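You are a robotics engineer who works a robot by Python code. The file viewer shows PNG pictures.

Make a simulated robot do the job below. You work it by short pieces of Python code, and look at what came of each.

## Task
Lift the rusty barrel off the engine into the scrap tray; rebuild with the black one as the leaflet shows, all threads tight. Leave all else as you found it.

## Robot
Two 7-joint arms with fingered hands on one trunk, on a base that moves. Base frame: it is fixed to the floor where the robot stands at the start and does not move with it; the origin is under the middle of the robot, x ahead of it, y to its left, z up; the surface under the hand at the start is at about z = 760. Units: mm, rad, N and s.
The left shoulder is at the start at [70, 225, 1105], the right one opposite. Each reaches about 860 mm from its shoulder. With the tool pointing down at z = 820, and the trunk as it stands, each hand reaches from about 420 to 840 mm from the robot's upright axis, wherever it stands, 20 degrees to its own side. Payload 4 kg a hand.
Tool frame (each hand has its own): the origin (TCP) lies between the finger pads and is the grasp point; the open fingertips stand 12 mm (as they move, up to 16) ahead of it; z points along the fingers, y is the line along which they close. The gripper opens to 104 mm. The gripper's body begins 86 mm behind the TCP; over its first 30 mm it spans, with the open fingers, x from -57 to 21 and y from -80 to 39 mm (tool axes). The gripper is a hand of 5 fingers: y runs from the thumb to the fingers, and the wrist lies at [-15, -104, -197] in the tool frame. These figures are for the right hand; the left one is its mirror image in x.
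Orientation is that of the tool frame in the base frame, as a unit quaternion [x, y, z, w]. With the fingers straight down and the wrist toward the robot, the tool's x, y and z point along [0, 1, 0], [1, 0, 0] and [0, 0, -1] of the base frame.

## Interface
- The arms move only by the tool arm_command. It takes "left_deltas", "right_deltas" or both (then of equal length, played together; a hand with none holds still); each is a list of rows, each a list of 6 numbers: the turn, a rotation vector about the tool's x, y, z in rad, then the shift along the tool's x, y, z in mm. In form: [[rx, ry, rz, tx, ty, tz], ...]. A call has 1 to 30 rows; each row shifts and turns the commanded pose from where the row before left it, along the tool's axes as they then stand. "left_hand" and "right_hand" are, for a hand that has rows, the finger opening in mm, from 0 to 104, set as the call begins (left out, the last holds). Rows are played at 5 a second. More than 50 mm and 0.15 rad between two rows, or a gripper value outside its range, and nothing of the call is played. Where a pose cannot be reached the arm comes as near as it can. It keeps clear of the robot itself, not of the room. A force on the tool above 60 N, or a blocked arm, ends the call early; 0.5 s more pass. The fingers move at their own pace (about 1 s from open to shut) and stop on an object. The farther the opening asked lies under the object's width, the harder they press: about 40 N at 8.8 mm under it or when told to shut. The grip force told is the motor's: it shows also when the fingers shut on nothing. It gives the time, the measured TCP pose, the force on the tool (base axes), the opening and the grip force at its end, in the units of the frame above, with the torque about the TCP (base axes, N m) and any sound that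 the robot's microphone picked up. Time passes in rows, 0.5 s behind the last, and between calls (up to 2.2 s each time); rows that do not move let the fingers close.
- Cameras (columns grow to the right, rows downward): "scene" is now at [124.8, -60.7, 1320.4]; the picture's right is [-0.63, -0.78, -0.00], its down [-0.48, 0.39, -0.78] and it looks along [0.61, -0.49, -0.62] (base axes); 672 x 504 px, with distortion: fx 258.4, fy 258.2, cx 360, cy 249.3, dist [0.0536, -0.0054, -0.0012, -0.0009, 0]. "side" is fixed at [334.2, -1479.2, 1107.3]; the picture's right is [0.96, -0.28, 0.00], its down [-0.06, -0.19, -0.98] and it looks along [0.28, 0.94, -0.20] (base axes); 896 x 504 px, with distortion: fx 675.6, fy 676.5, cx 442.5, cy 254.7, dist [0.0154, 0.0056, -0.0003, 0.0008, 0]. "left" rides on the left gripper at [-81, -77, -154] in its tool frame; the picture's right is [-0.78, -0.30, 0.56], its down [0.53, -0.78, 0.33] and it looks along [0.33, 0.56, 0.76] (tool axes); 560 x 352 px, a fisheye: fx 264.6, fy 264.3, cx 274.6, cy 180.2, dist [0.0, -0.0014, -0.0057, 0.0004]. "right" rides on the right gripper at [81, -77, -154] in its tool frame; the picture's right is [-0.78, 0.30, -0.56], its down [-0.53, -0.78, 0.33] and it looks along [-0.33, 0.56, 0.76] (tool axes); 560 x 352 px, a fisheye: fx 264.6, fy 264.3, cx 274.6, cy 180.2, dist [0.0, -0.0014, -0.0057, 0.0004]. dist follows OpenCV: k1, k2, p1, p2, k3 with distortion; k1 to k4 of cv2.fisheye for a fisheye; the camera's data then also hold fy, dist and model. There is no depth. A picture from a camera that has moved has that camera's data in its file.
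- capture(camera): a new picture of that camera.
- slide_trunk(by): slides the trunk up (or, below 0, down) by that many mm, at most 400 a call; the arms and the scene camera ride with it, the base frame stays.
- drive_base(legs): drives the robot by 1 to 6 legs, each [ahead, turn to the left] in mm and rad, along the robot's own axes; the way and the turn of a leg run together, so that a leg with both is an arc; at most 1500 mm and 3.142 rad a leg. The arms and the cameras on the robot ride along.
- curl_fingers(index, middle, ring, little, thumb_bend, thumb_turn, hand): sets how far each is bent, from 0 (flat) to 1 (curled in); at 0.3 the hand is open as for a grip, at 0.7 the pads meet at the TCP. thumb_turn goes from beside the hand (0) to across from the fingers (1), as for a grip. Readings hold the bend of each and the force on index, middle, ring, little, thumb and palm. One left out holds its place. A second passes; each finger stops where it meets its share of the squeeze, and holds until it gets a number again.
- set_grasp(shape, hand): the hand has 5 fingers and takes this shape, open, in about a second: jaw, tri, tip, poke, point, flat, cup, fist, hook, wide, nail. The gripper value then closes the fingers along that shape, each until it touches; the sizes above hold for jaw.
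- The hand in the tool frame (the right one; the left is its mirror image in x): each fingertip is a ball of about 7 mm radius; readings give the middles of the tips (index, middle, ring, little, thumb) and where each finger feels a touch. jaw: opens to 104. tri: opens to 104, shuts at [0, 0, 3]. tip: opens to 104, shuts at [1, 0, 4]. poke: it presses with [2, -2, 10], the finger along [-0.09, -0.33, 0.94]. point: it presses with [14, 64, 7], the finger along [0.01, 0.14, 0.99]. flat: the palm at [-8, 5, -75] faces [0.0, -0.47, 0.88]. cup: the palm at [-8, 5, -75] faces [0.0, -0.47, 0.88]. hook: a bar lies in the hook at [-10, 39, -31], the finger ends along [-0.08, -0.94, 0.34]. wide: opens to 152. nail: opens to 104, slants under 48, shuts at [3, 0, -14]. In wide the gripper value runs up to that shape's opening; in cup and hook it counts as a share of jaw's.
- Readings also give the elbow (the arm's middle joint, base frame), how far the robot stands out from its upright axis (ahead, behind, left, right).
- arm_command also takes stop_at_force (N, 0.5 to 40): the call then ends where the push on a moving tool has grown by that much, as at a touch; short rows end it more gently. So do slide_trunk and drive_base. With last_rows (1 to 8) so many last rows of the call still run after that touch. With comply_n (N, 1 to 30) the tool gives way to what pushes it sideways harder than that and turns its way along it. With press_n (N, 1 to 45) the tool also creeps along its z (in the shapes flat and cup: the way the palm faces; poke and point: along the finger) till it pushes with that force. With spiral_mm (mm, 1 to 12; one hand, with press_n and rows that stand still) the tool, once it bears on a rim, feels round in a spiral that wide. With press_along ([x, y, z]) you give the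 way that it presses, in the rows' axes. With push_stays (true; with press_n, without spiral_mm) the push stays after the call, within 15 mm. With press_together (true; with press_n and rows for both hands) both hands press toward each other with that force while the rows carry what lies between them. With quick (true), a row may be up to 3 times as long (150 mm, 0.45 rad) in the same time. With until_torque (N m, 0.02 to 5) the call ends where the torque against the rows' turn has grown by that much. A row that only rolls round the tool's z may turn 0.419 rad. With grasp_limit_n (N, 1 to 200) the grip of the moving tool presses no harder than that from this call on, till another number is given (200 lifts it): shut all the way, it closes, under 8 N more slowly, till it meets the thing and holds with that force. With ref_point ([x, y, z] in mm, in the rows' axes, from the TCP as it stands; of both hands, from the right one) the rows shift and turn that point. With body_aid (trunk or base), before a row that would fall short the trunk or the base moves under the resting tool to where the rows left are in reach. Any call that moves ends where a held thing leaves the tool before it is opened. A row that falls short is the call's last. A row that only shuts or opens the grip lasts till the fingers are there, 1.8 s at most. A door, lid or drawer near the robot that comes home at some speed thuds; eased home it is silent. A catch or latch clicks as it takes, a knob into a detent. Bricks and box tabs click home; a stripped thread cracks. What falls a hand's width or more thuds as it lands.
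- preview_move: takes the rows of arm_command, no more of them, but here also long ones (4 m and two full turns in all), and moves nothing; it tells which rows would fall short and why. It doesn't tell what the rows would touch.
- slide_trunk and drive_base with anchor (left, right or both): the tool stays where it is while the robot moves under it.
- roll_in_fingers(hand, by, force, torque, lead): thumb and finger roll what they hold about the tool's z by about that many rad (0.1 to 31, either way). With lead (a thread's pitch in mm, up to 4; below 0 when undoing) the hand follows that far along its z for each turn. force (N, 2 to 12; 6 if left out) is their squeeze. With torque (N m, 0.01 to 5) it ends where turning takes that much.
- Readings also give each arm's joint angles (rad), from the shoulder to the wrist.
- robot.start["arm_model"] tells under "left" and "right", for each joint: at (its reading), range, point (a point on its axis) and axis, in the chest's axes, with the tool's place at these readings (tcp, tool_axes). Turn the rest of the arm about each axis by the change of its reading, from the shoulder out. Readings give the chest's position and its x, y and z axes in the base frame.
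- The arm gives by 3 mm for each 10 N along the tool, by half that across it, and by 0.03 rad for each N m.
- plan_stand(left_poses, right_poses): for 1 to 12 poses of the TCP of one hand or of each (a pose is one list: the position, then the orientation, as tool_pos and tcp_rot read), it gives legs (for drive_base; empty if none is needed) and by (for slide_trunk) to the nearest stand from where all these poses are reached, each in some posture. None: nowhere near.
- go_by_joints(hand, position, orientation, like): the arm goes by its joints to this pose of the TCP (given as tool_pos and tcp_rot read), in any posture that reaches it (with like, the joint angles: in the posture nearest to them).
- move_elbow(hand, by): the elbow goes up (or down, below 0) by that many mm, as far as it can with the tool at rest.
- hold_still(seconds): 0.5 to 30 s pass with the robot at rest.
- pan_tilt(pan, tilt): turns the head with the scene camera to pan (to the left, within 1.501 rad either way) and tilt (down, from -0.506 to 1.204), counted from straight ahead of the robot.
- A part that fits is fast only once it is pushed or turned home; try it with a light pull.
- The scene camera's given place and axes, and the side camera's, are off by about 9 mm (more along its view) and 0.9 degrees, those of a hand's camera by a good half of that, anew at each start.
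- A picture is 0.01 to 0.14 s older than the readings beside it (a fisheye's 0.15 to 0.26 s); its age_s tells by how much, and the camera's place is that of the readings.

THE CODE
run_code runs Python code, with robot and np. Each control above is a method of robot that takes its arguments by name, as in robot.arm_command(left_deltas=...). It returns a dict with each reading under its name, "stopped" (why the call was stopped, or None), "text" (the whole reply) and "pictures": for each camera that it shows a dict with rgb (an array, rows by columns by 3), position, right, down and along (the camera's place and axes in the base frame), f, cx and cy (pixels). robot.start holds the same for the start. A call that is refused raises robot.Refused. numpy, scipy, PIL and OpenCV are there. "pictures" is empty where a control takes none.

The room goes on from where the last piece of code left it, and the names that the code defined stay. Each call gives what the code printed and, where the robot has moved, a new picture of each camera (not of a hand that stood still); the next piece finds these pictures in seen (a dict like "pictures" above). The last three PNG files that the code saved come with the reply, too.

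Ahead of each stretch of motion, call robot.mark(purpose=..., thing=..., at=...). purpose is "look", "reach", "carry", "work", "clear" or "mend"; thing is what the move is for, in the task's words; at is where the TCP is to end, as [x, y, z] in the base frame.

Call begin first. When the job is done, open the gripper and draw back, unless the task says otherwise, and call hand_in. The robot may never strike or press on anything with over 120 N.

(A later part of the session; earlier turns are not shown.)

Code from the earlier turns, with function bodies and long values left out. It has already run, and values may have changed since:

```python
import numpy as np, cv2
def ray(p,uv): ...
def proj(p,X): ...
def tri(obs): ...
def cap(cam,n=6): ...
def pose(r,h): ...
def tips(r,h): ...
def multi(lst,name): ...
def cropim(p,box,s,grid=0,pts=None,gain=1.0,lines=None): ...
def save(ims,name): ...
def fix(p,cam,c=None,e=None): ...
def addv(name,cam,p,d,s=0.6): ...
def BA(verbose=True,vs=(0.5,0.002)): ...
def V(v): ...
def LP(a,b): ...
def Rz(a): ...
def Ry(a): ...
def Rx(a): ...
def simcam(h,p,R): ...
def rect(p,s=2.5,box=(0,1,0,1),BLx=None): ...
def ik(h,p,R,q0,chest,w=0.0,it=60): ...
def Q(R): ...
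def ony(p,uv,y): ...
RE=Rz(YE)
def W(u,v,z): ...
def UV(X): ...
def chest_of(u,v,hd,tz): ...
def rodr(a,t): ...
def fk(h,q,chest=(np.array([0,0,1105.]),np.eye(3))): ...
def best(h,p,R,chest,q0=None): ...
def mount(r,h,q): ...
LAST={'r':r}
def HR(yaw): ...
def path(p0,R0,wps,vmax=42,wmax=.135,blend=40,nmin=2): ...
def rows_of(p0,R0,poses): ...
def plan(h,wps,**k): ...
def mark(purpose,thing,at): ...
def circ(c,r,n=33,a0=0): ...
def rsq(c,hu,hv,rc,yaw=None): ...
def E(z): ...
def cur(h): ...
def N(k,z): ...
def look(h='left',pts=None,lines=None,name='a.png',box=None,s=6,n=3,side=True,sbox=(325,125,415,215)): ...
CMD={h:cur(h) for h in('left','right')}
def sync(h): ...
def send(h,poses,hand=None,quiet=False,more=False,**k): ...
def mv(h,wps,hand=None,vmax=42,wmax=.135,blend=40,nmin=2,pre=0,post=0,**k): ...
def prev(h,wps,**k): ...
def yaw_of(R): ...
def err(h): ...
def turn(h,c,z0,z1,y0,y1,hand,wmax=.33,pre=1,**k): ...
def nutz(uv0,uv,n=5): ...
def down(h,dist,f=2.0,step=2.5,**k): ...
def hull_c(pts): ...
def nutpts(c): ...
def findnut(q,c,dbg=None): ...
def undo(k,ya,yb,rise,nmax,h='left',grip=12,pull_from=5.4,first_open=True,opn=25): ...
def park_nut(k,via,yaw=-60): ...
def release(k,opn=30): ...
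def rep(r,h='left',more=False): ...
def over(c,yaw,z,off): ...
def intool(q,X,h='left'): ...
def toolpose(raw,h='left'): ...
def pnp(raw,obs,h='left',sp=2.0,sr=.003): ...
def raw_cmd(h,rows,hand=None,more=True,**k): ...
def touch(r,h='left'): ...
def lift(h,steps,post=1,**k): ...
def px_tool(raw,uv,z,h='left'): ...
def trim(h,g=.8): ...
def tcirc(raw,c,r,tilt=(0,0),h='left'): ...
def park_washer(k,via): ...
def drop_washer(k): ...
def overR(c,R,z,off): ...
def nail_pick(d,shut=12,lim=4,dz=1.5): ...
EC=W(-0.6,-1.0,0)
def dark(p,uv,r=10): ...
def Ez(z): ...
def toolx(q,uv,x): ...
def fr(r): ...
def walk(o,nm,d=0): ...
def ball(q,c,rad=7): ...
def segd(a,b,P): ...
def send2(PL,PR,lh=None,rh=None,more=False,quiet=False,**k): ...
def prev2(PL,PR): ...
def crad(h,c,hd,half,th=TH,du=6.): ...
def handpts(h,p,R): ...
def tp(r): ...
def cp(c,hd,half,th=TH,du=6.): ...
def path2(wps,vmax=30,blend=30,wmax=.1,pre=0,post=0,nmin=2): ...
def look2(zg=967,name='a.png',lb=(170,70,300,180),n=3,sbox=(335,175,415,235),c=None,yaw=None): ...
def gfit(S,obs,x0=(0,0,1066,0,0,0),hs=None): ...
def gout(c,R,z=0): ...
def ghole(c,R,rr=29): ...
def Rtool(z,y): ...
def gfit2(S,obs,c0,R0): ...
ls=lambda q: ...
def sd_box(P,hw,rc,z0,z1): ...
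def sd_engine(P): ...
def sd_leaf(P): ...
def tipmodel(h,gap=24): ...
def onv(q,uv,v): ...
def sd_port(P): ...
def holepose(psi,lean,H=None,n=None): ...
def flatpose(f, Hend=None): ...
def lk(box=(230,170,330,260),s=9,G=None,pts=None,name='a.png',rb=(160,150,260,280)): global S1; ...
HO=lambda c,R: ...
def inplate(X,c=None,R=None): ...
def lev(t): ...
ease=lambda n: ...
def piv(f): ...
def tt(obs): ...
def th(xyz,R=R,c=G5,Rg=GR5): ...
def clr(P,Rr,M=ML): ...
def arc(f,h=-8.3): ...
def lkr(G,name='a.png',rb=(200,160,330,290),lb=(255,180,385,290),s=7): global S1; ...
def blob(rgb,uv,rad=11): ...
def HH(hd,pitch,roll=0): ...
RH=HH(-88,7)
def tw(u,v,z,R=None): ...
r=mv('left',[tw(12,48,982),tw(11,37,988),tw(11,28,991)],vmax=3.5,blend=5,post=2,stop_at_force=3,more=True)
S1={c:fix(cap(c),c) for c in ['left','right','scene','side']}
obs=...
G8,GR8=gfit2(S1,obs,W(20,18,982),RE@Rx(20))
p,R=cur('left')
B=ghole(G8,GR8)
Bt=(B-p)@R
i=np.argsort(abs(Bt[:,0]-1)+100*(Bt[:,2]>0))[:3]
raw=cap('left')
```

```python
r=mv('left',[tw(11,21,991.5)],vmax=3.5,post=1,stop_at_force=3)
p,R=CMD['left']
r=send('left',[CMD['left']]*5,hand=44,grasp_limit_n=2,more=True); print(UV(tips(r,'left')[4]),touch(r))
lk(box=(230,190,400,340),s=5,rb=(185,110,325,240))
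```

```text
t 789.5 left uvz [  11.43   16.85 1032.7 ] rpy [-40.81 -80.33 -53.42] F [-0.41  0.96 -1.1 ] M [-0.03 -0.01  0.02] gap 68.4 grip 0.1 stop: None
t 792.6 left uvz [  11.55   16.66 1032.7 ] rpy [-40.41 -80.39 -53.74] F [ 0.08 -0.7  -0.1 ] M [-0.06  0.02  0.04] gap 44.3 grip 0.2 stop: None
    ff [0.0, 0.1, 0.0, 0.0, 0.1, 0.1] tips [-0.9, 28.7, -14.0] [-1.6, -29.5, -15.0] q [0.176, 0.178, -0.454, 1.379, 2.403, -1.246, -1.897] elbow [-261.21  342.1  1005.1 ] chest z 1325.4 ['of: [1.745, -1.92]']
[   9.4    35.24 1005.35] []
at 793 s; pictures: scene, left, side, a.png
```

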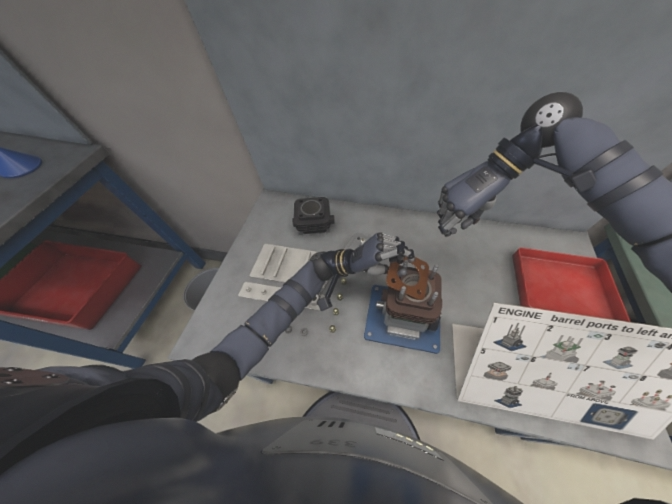

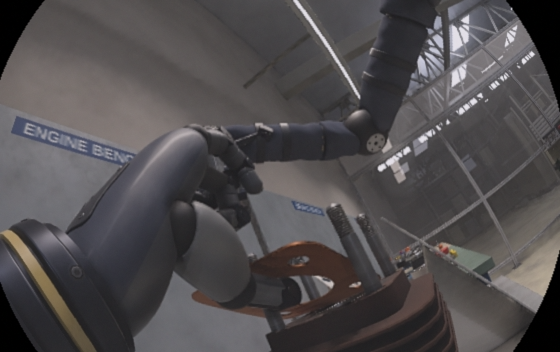

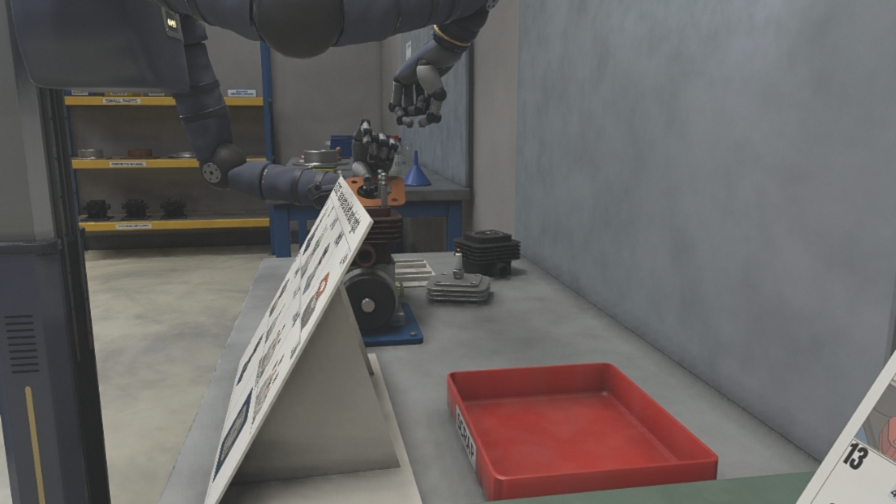

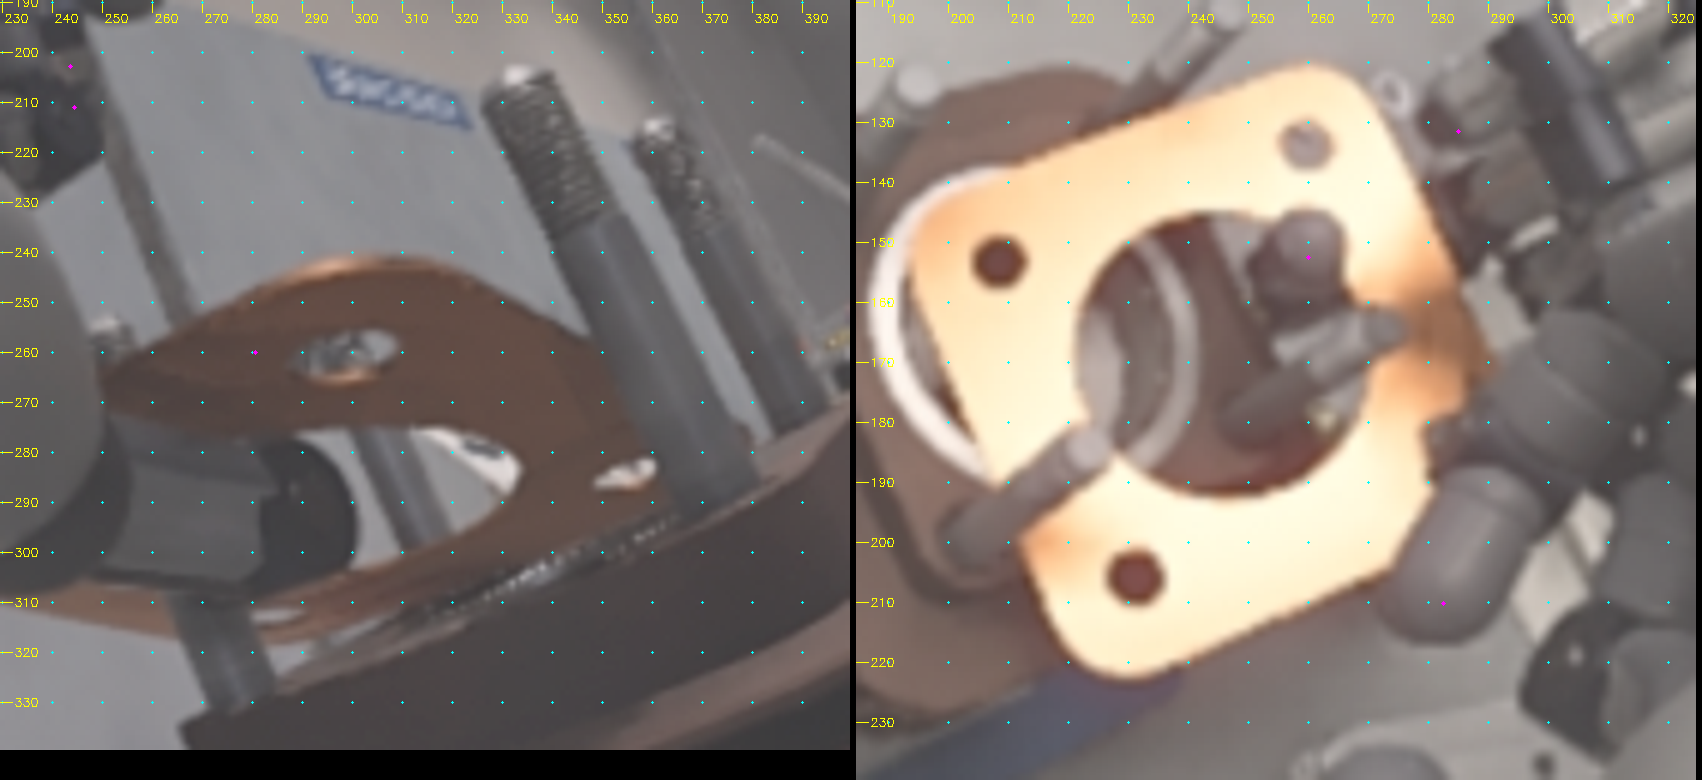

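```python
CK=np.array([-1,-43,-27.]); p,R=CMD['left']; print(UV(p+R@CK))
def ck(u,v,z,R=None): R=RH if R is None else R; return W(u,v,z)-R@CK,R
mark('mend','copper head gasket',ck(23,31,1115)[0])
r=mv('left',[ck(10,53,1012),ck(11,50,1030)],vmax=4,blend=8,post=2,stop_at_force=2.5,more=True); print(touch(r))
lk(box=(215,200,385,350),s=5,rb=(190,90,330,230))
```

```text
[  9.33  48.64 994.19]
t 795.6 left uvz [  13.11   18.95 1069.4 ] rpy [-40.81 -80.33 -53.42] F [-0.38  0.66 -1.3 ] M [ 0.   -0.03  0.  ] gap 45.4 grip 0.1 stop: None
    ff [0.0, 0.0, 0.0, 0.1, 0.1, 0.0] tips [-0.9, 28.7, -14.0] [-0.6, -30.9, -15.0] q [0.175, 0.199, -0.443, 1.499, 2.388, -1.173, -1.805] elbow [-261.76  353.51 1009.4 ] chest z 1325.4 [' of: [1.92, -1.92]']
[]
at 797 s; pictures: scene, left, side, a.png
```

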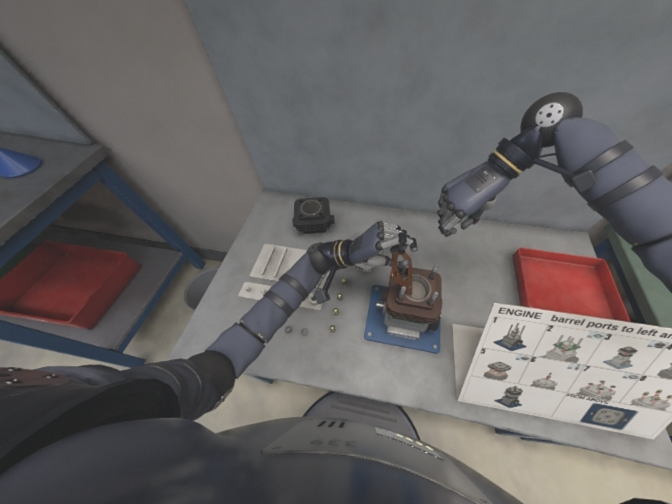

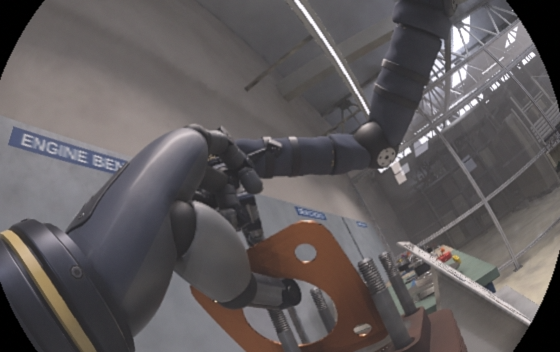

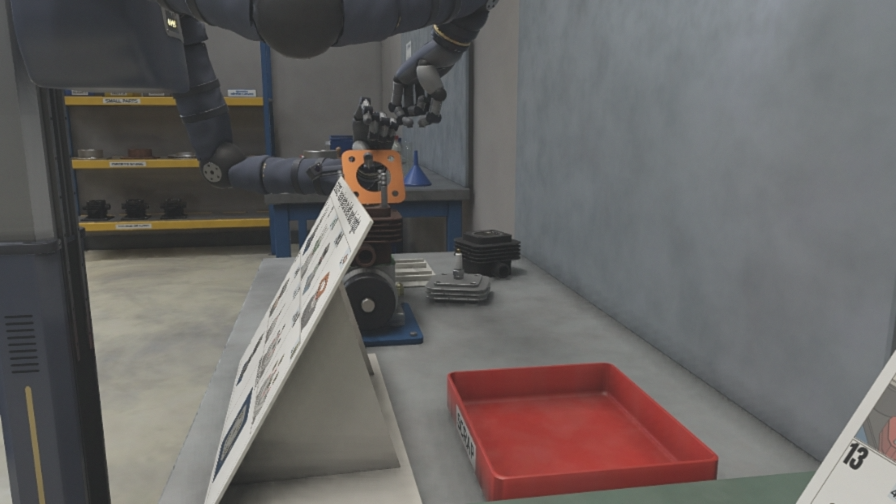

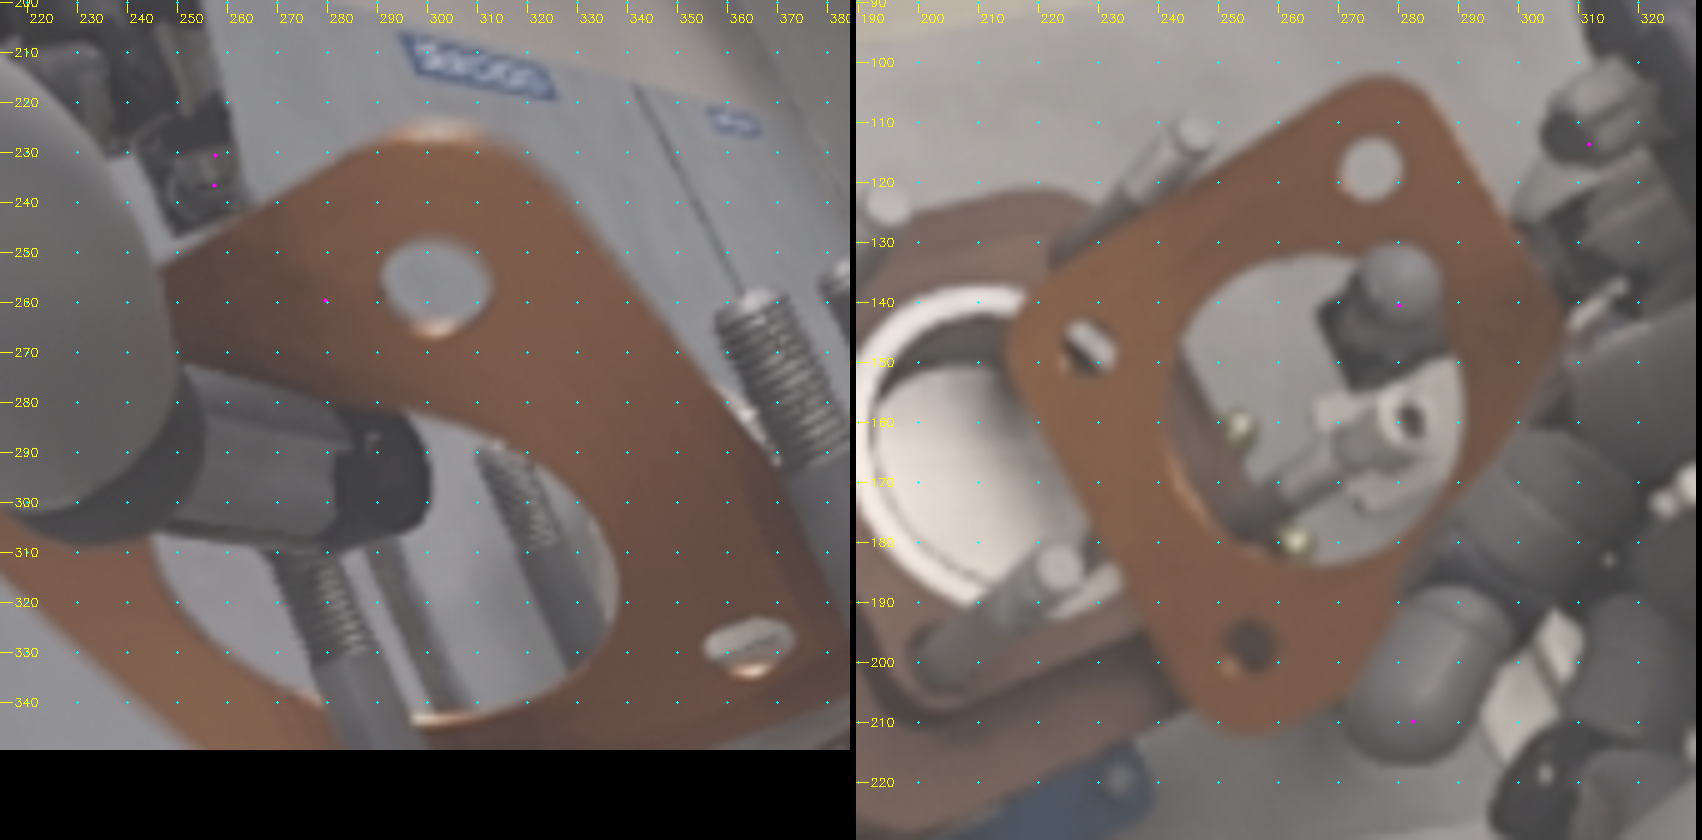

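```python
r=mv('left',[ck(15,44,1048),ck(21,35,1072),ck(22,32,1118)],vmax=5,blend=10,post=2,stop_at_force=2.5,more=True); print(touch(r))
S1={c:fix(cap(c),c) for c in ['left','right','scene','side']}
save([cropim(S1['side'],(310,60,450,220),5,10,None,1.4),cropim(S1['scene'],(340,190,460,320),6,10,None,1.4)],'a.png')
```

```text
t 802.7 left uvz [  24.04    0.14 1156.1 ] rpy [-41.13 -80.4  -53.1 ] F [ 0.04 -0.4  -1.  ] M [-0.02 -0.03  0.  ] gap 45.0 grip 0.0 stop: None
    ff [0.1, 0.0, 0.0, 0.0, 1.2, 0.0] tips [-0.9, 28.7, -14.0] [-2.0, -29.6, -14.7] q [0.262, 0.213, -0.478, 1.696, 2.344, -0.969, -1.607] elbow [-232.97  357.89 1018.8 ] chest z 1326.2 ['f: [2.269, -1.571]']
['left_touch: [-, -, -, -, [1.8, -41.7, -26.9]]']
at 805 s; pictures: scene, left, side, a.png
```

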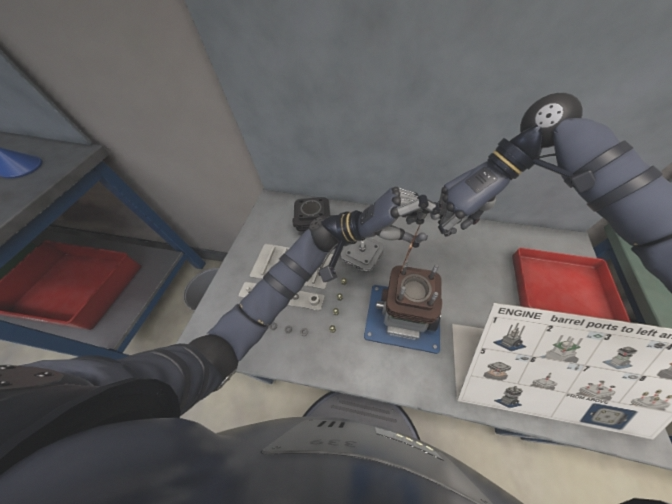

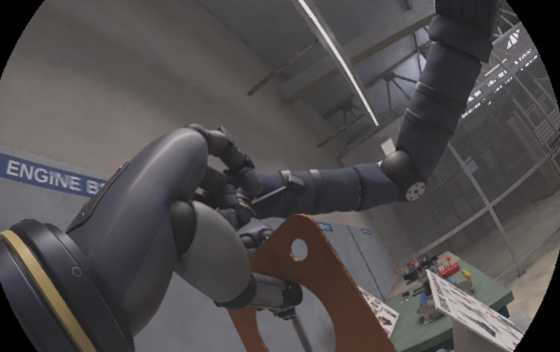

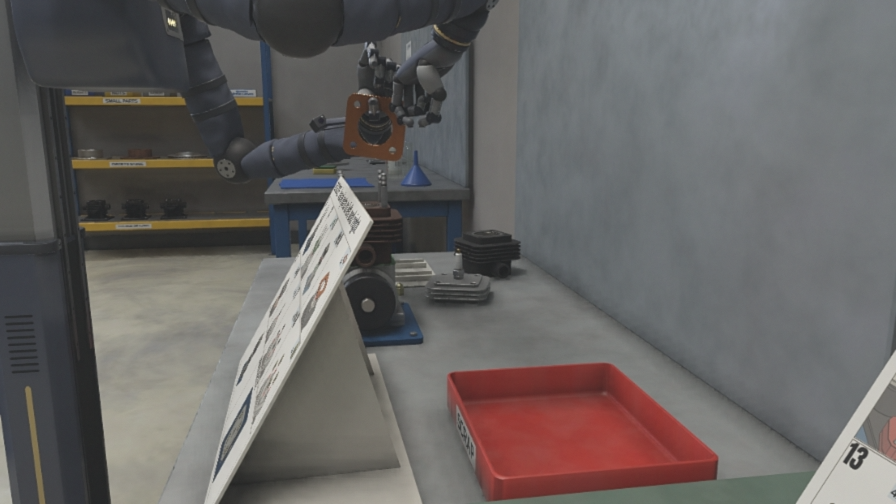

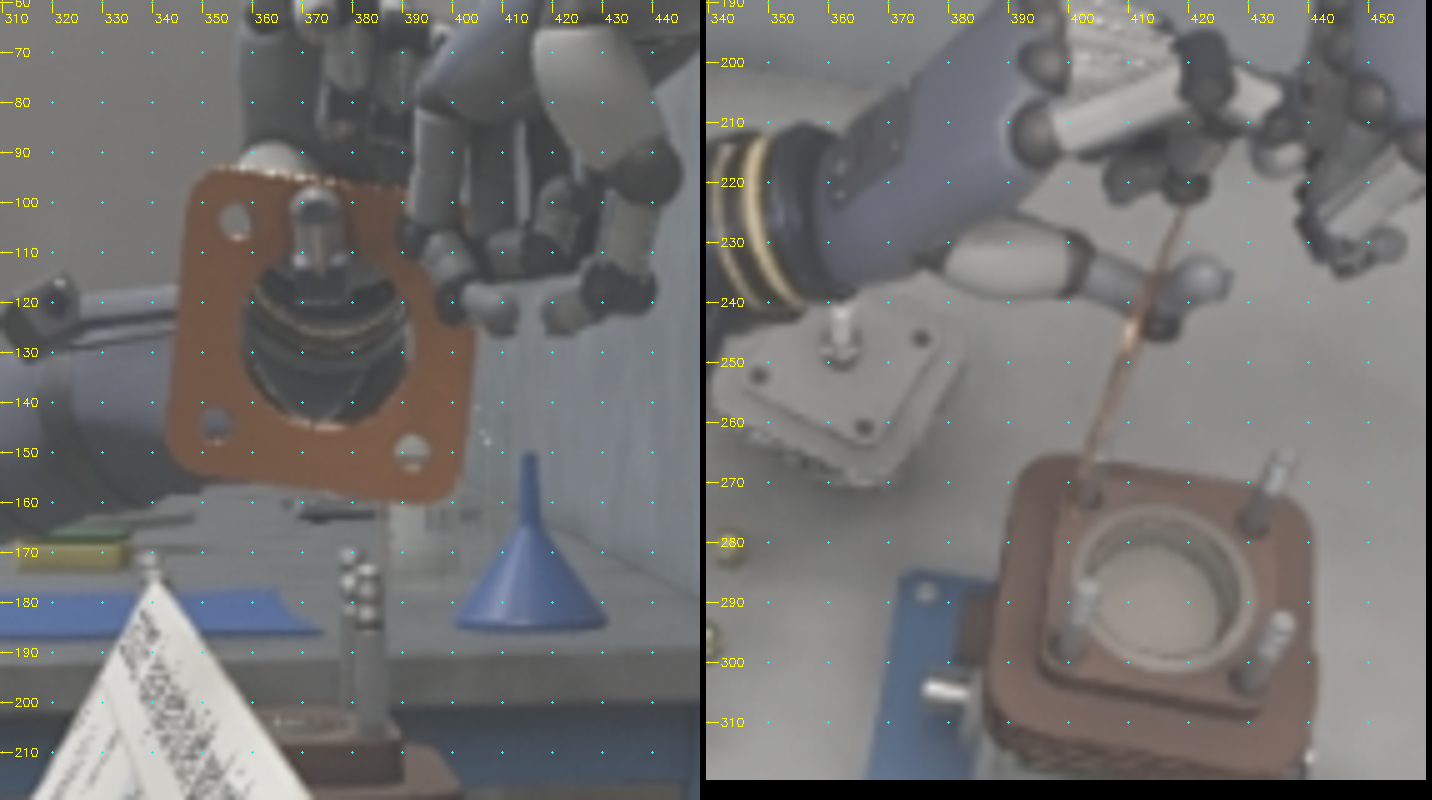

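```python
RB=HR(90-6.3)
mid=RB@np.array([-5.5,0,0]); PB=np.r_[EC[:2]-mid[:2],956.0]
print(RE.T@RB@np.array([-11,100,0])/100, UV(PB))
mark('reach','rusty barrel',PB)
RW=HH(-55,4)
PL=path(*CMD['left'],[(W(15,90,1158),HH(-78,6)),(W(-15,215,1140),RW)],vmax=22,wmax=.07)
PR=[CMD['right']]*3+path(*CMD['right'],[(np.r_[PB[:2],1100],RB)],vmax=14,wmax=.1)
prev2(PL,PR)
r=send2(PL,PR,more=True)
r=rep(robot.set_grasp(shape='jaw',hand='right'),'right',True); print(r['right_fingertips'],r['right_bend'])
```

```text
[0.22 0.98 0.  ] [ -6.07  -0.4  956.  ]
12 every row is in reach
left fingertips at the last pose, as now bent (base frame): [[524.0, -166.0, 1169.0], [516.0, -130.0, 1139.0], [525.0, -114.0, 1137.0], [532.0, -104.0, 1136.0], [520.0, -162.0, 1111.0]]
right fingertips at the last pose, as now bent (base frame): [[515.0, -378.0, 1114.0], [522.0, -398.0, 1147.0], [537.0, -404.0, 1155.0], [549.0, -408.0, 1162.0], [510.0, -405.0, 1114.0]]
t 808.1 left uvz [ -13.4   216.23 1140.2 ] rpy [-57.75 -82.4   -3.52] F [ 0.34  0.54 -1.1 ] M [ 0.   -0.04 -0.02] gap 44.9 grip 0.2 stop: None
    ff [0.0, 0.0, 0.1, 0.1, 1.0, 0.0] tips [-0.9, 28.7, -14.0] [-1.8, -28.6, -15.1] q [-0.358, 0.29, 0.143, 2.059, 2.496, -0.96, -1.806] elbow [-427.48  393.76 1022.9 ] chest z 1325.6 ['f: [2.443, -1.396]', 'f: [2.618, -3.142]']
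t 808.1 right uvz [  -5.96   -1.57 1099.4 ] rpy [-0.11 -0.23 83.78] F [ 0.71 -0.02  0.5 ] M [0.05 0.02 0.02] gap 13.1 grip 0.1 stop: None
    ff [0.0, 0.1, 0.1, 0.1, 0.0, 0.1] tips [3.1, 14.1, -14.4] [2.4, -14.1, -14.6] q [1.005, 0.771, -1.004, 2.138, 1.471, -1.272, -0.267] elbow [-129.1  -375.24 1203.8 ] chest z 1325.6 ['f: [2.443, -1.396]', 'f: [2.618, -3.142]']
t 809.0 right uvz [  -5.83   -1.75 1099.2 ] rpy [-0.11  0.   83.9 ] F [ 0.11 -0.09  0.6 ] M [ 0.01 -0.01  0.03] gap 95.1 grip 0.2 stop: None
    ff [0.0, 0.0, 0.0, 0.1, 0.0, 0.1] tips [6.5, 54.7, 3.3] [1.1, -57.3, 2.3] q [1.005, 0.771, -1.004, 2.136, 1.473, -1.272, -0.271] elbow [-129.1  -375.24 1203.8 ] chest z 1325.6 []
[[6.5, 54.7, 3.3], [-11.8, 50.2, 4.1], [-28.2, 51.8, 0.4], [-43.3, 48.1, -15.1], [1.1, -57.3, 2.3]] [0.32, 0.36, 0.35, 0.41, 0.33, 1.0]
at 809 s; pictures: scene, right, left, side
```

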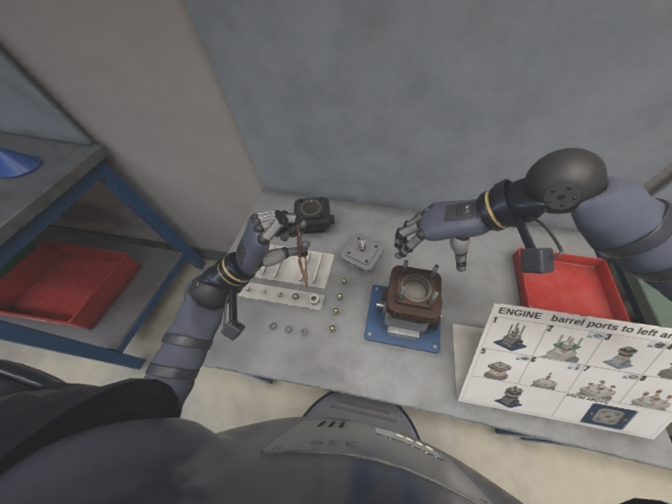

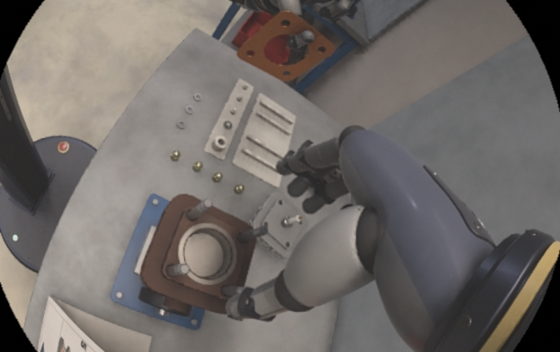

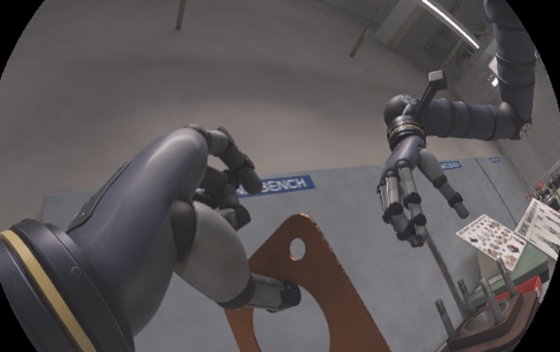

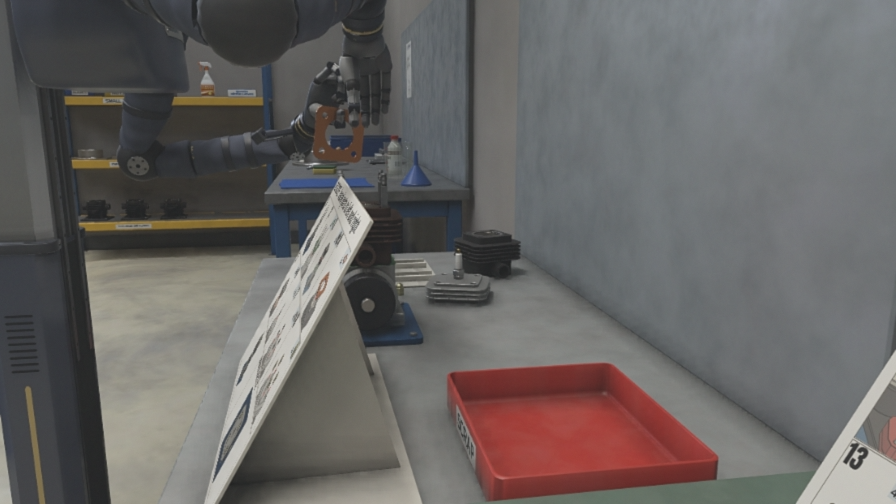

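```python
RB=HR(96.3); mid=RB@np.array([-5.5,-.5,0]); PB=np.r_[EC[:2]-mid[:2],963.0]
mark('reach','rusty barrel',PB)
r=mv('right',[(PB+[0,0,75],RB),(PB+[0,0,45],RB)],hand=104,vmax=22,post=2,more=True); print(r['right_fingertips'])
def lb(name='a.png',zt=965,c=None,yaw=None):
    global S1
    r=LAST['r']; S1={k:fix(cap(k),k) for k in ['right','scene','side']}; T=tips(r,'right')
    L=[rsq(np.r_[(EC if c is None else c)[:2],zt],43,43,10,yaw)]
    save([cropim(S1['right'],(130,120,340,340),4,20,proj(S1['right'],T),1.3,[proj(S1['right'],l) for l in L]),cropim(S1['scene'],(370,210,490,320),6,10,proj(S1['scene'],T),1.3)],name)
    save([cropim(S1['side'],(320,100,420,240),6,10,None,1.4)],'b.png')
lb()
```

```text
t 811.2 right uvz [  -4.35   -1.49 1005.8 ] rpy [-0.01 -0.11 96.41] F [ 0.47 -0.65  0.8 ] M [0.02 0.01 0.02] gap 102.9 grip 0.0 stop: None
    ff [0.1, 0.0, 0.0, 0.0, 0.0, 0.0] tips [6.0, 57.9, 2.5] [0.2, -58.3, 1.7] q [0.871, 0.735, -1.108, 1.97, 1.475, -1.189, -0.663] elbow [-142.95 -362.78 1167.2 ] chest z 1326.2 ['of: [1.92, -2.793]']
[[6.0, 57.9, 2.5], [-11.0, 59.0, 4.3], [-28.3, 60.4, -0.4], [-43.5, 57.2, -18.6], [0.2, -58.3, 1.7]]
at 814 s; pictures: scene, right, side, a.png, b.png
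```

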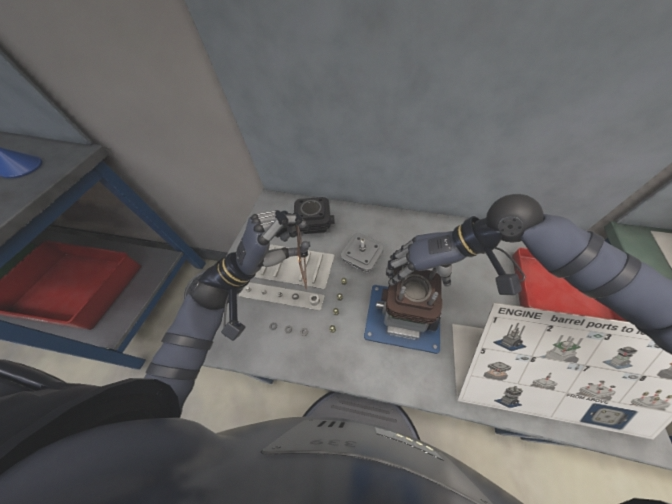

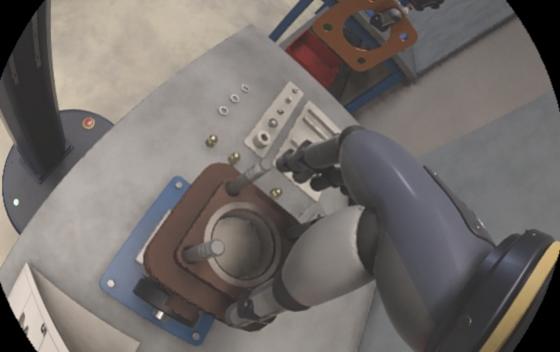

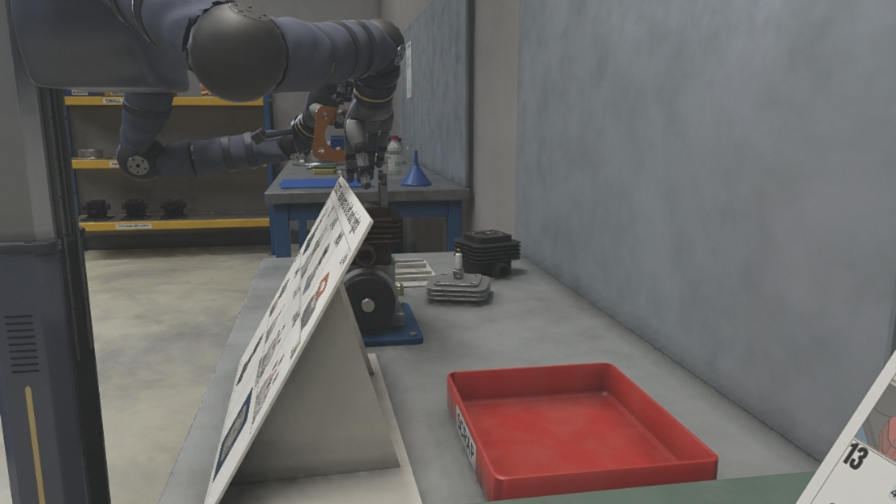

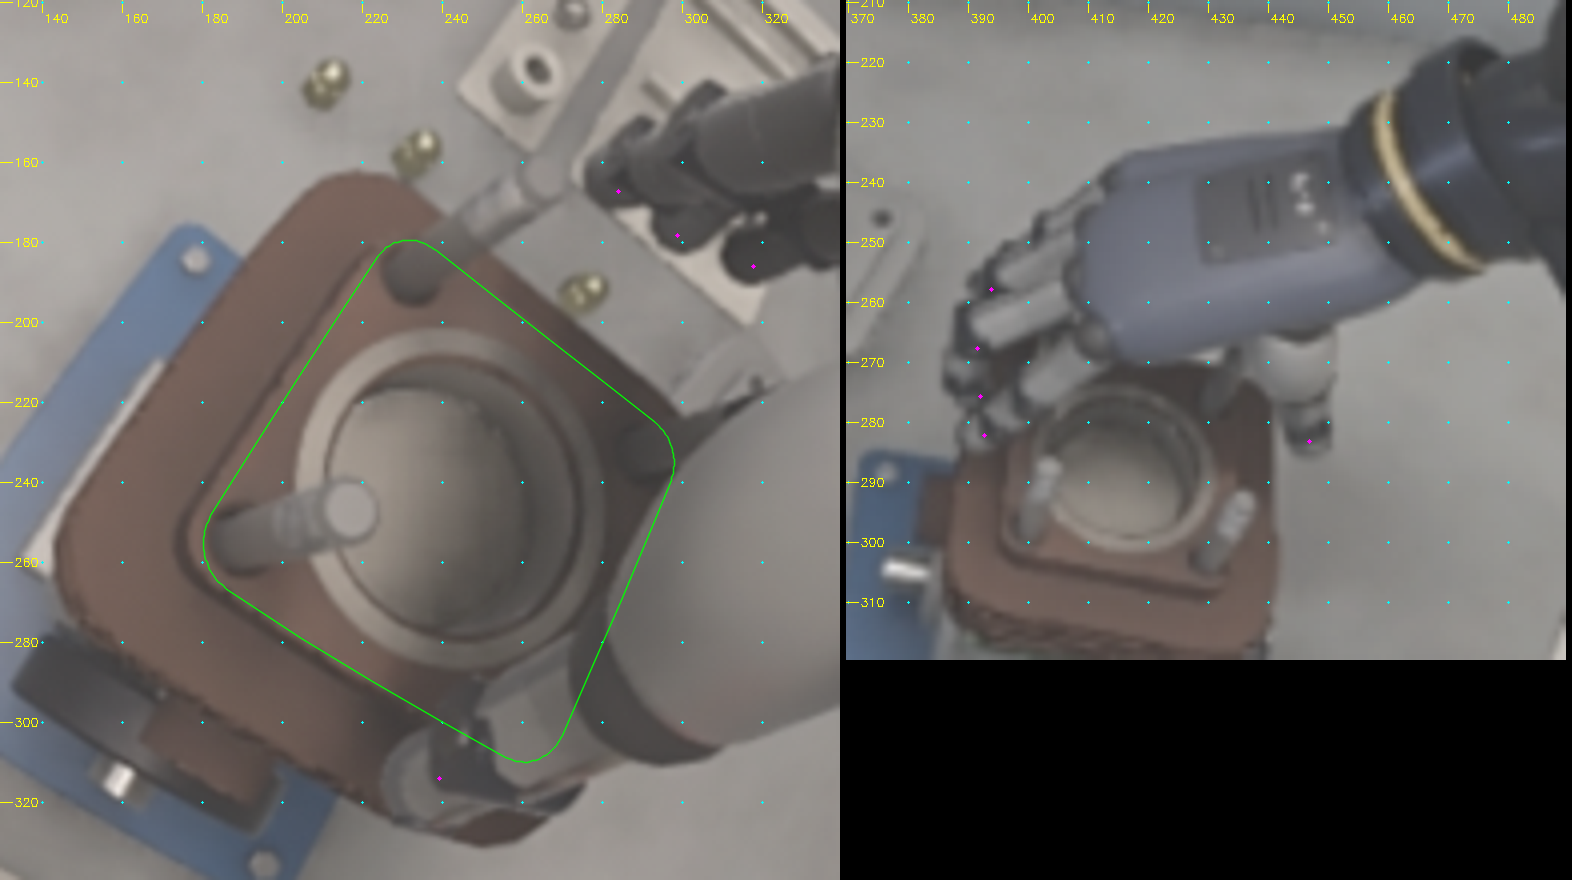

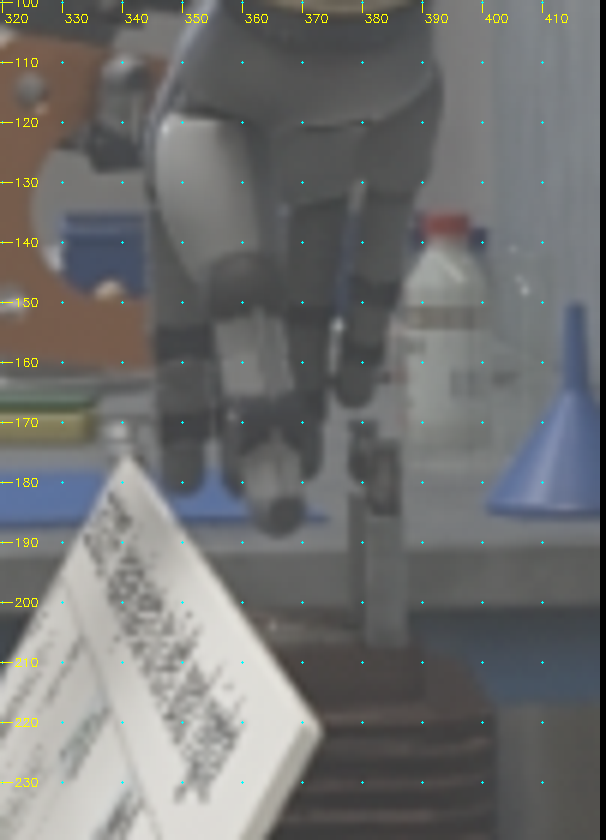

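```python
trim('right',.6)
r=mv('right',[(PB+[0,0,12],RB)],hand=98,vmax=10,stop_at_force=3,more=True)
if not r['stopped']:
    r=down('right',16,2.5,2.0,more=True)
print(r['right_fingertips'],touch(r,'right')); print([UV(t) for t in tips(r,'right')])
lb()
```

```text
t 818.5 right uvz [ -6.24  -1.7  976.3 ] rpy [-0.01 -0.11 96.41] F [ 0.38 -0.66  0.  ] M [-0.    0.01  0.02] gap 96.8 grip 0.2 stop: None
    ff [0.0, 0.0, 0.0, 0.1, 0.0, 0.1] tips [5.8, 52.8, 5.7] [-0.1, -56.8, 1.5] q [0.82, 0.733, -1.131, 1.936, 1.44, -1.145, -0.71] elbow [-149.   -363.55 1156.2 ] chest z 1326.2 ['f: [2.094, -2.967]']
t 820.2 right uvz [ -5.24  -0.78 967.8 ] rpy [-0.01 -0.11 96.53] F [2.28 3.07 1.4 ] M [-0.12  0.03  0.1 ] gap 96.7 grip 0.1 stop: stopped in row 6 (right hand): the force on the tool changed by as much as was asked; the commanded pose now l
    ff [0.0, 0.0, 0.1, 5.0, 0.1, 0.0] tips [5.8, 52.8, 5.7] [-0.1, -56.8, 1.5] q [0.806, 0.728, -1.136, 1.922, 1.429, -1.133, -0.726] elbow [-152.53 -360.72 1152.2 ] chest z 1326.2 ['f: [2.094, -2.967]']
[[5.8, 52.8, 5.7], [-11.0, 56.5, 4.4], [-28.4, 56.8, -0.8], [-42.5, 56.8, -19.5], [-0.1, -56.8, 1.5]] ['right_touch: [-, -, -, [-43.9, 32.8, -51.2], -]']
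[array([-17.01,  51.03, 962.21]), array([ -0.73,  56.61, 963.51]), array([ 16.52,  58.88, 968.71]), array([ 30.53,  60.44, 987.41]), array([  1.32, -57.2 , 966.19])]
at 820 s; pictures: scene, right, side, a.png, b.png
```

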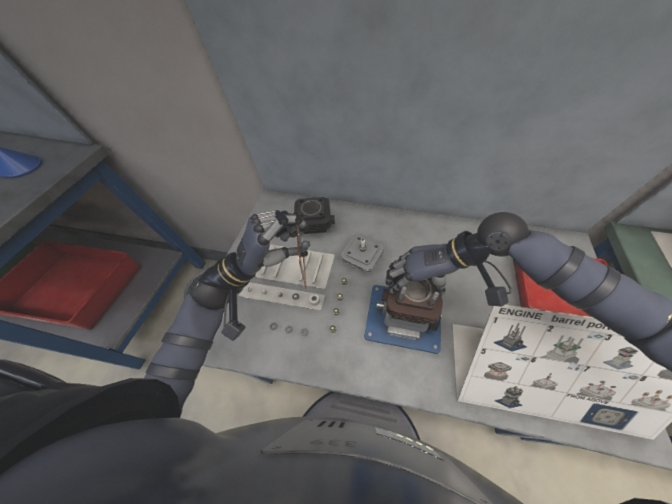

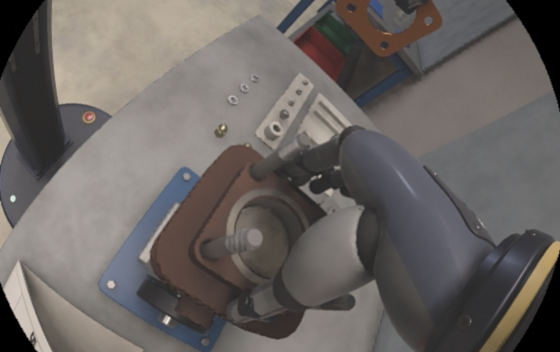

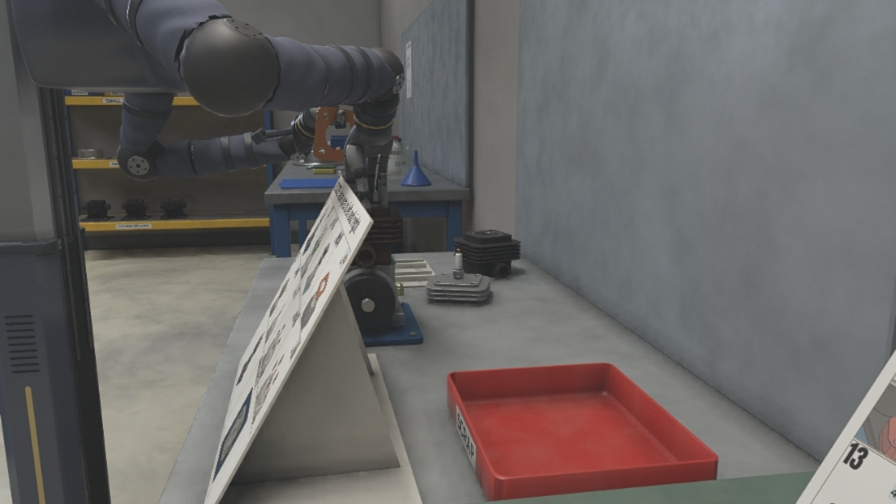

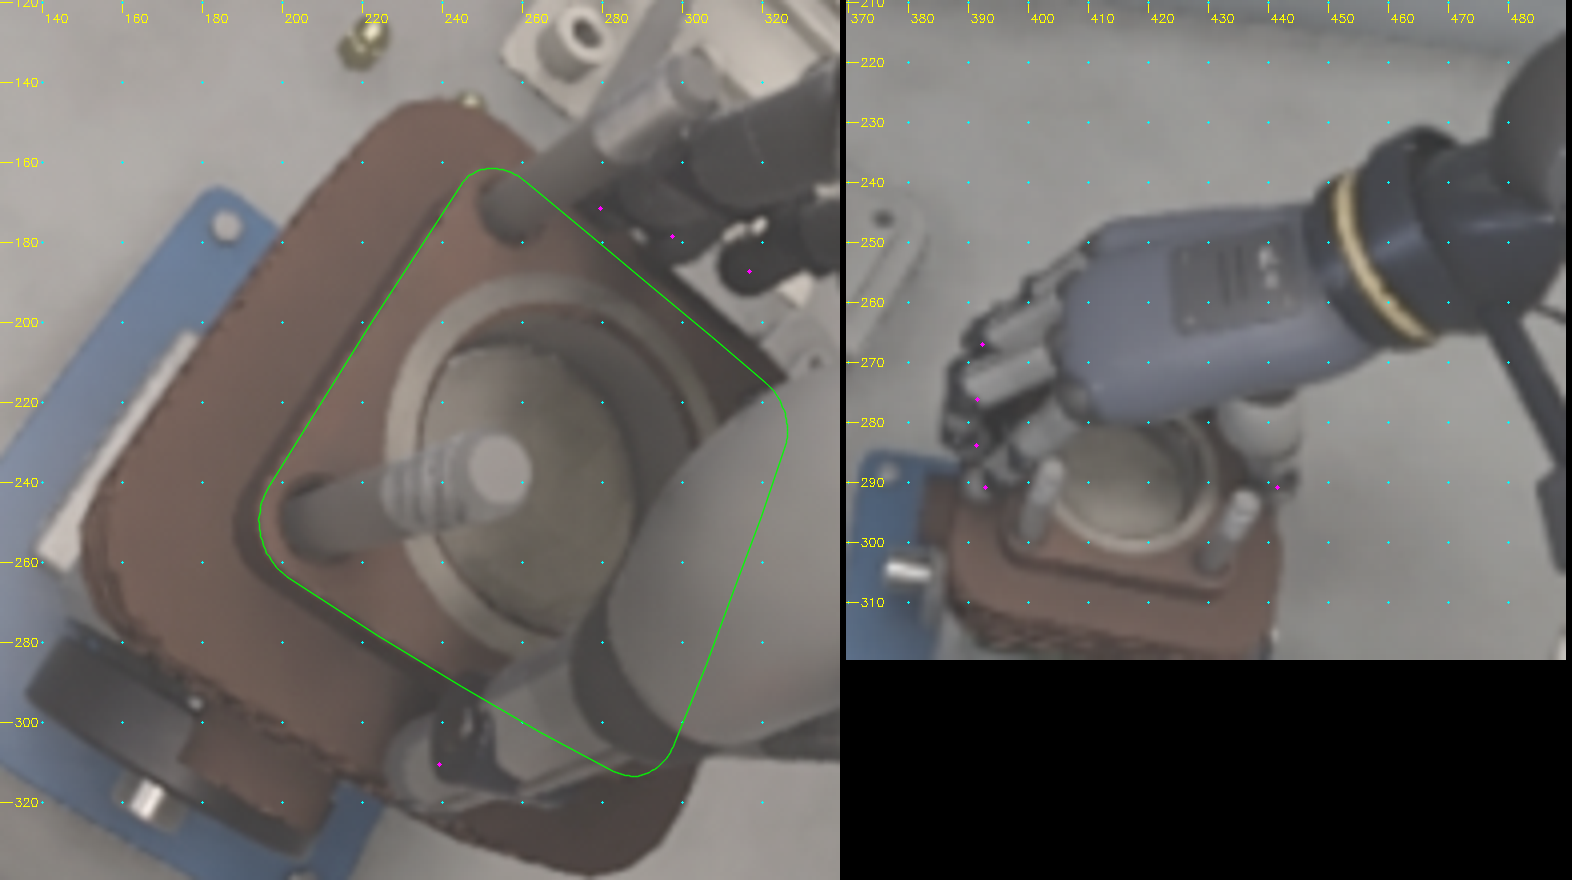

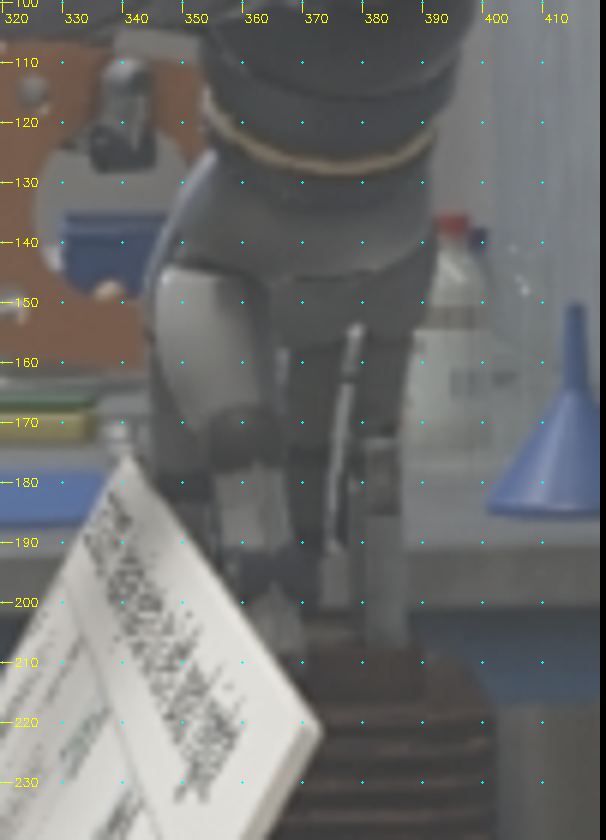

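```python
r=rep(robot.curl_fingers(little=0.0,hand='right'),'right',True); print(r['right_bend'],r['right_fingertips'])
sync('right')
# level the tips: thumb side a little down, ring side a little down
for sx in (2,-2):
  for sy in (3,-3):
    Rt=RB@Rx(sx)@Ry(sy); print(sx,sy,np.round((np.array(r['right_fingertips'])@Rt.T)[[0,1,2,4],2],1))
```

```text
t 821.7 right uvz [ -6.32  -2.81 967.2 ] rpy [-0.01 -0.11 96.41] F [-0.97 -1.21  0.1 ] M [ 0.01 -0.03  0.03] gap 95.7 grip 0.1 stop: None
    ff [0.0, 0.1, 0.0, 0.0, 0.0, 0.0] tips [6.2, 53.1, 3.9] [-0.1, -56.8, 1.5] q [0.805, 0.73, -1.136, 1.922, 1.431, -1.133, -0.728] elbow [-154.48 -361.24 1153.3 ] chest z 1326.2 []
[0.33, 0.32, 0.32, 0.27, 0.33, 0.97] [[6.2, 53.1, 3.9], [-11.0, 56.5, 4.4], [-28.4, 56.8, -0.8], [-49.5, 59.5, -20.6], [-0.1, -56.8, 1.5]]
2 3 [-5.4 -6.9 -2.7  0.5]
2 -3 [-6.1 -5.8  0.3  0.5]
-2 3 [-1.7 -3.   1.3 -3.5]
-2 -3 [-2.4 -1.8  4.3 -3.5]
at 822 s; pictures: scene, side
```

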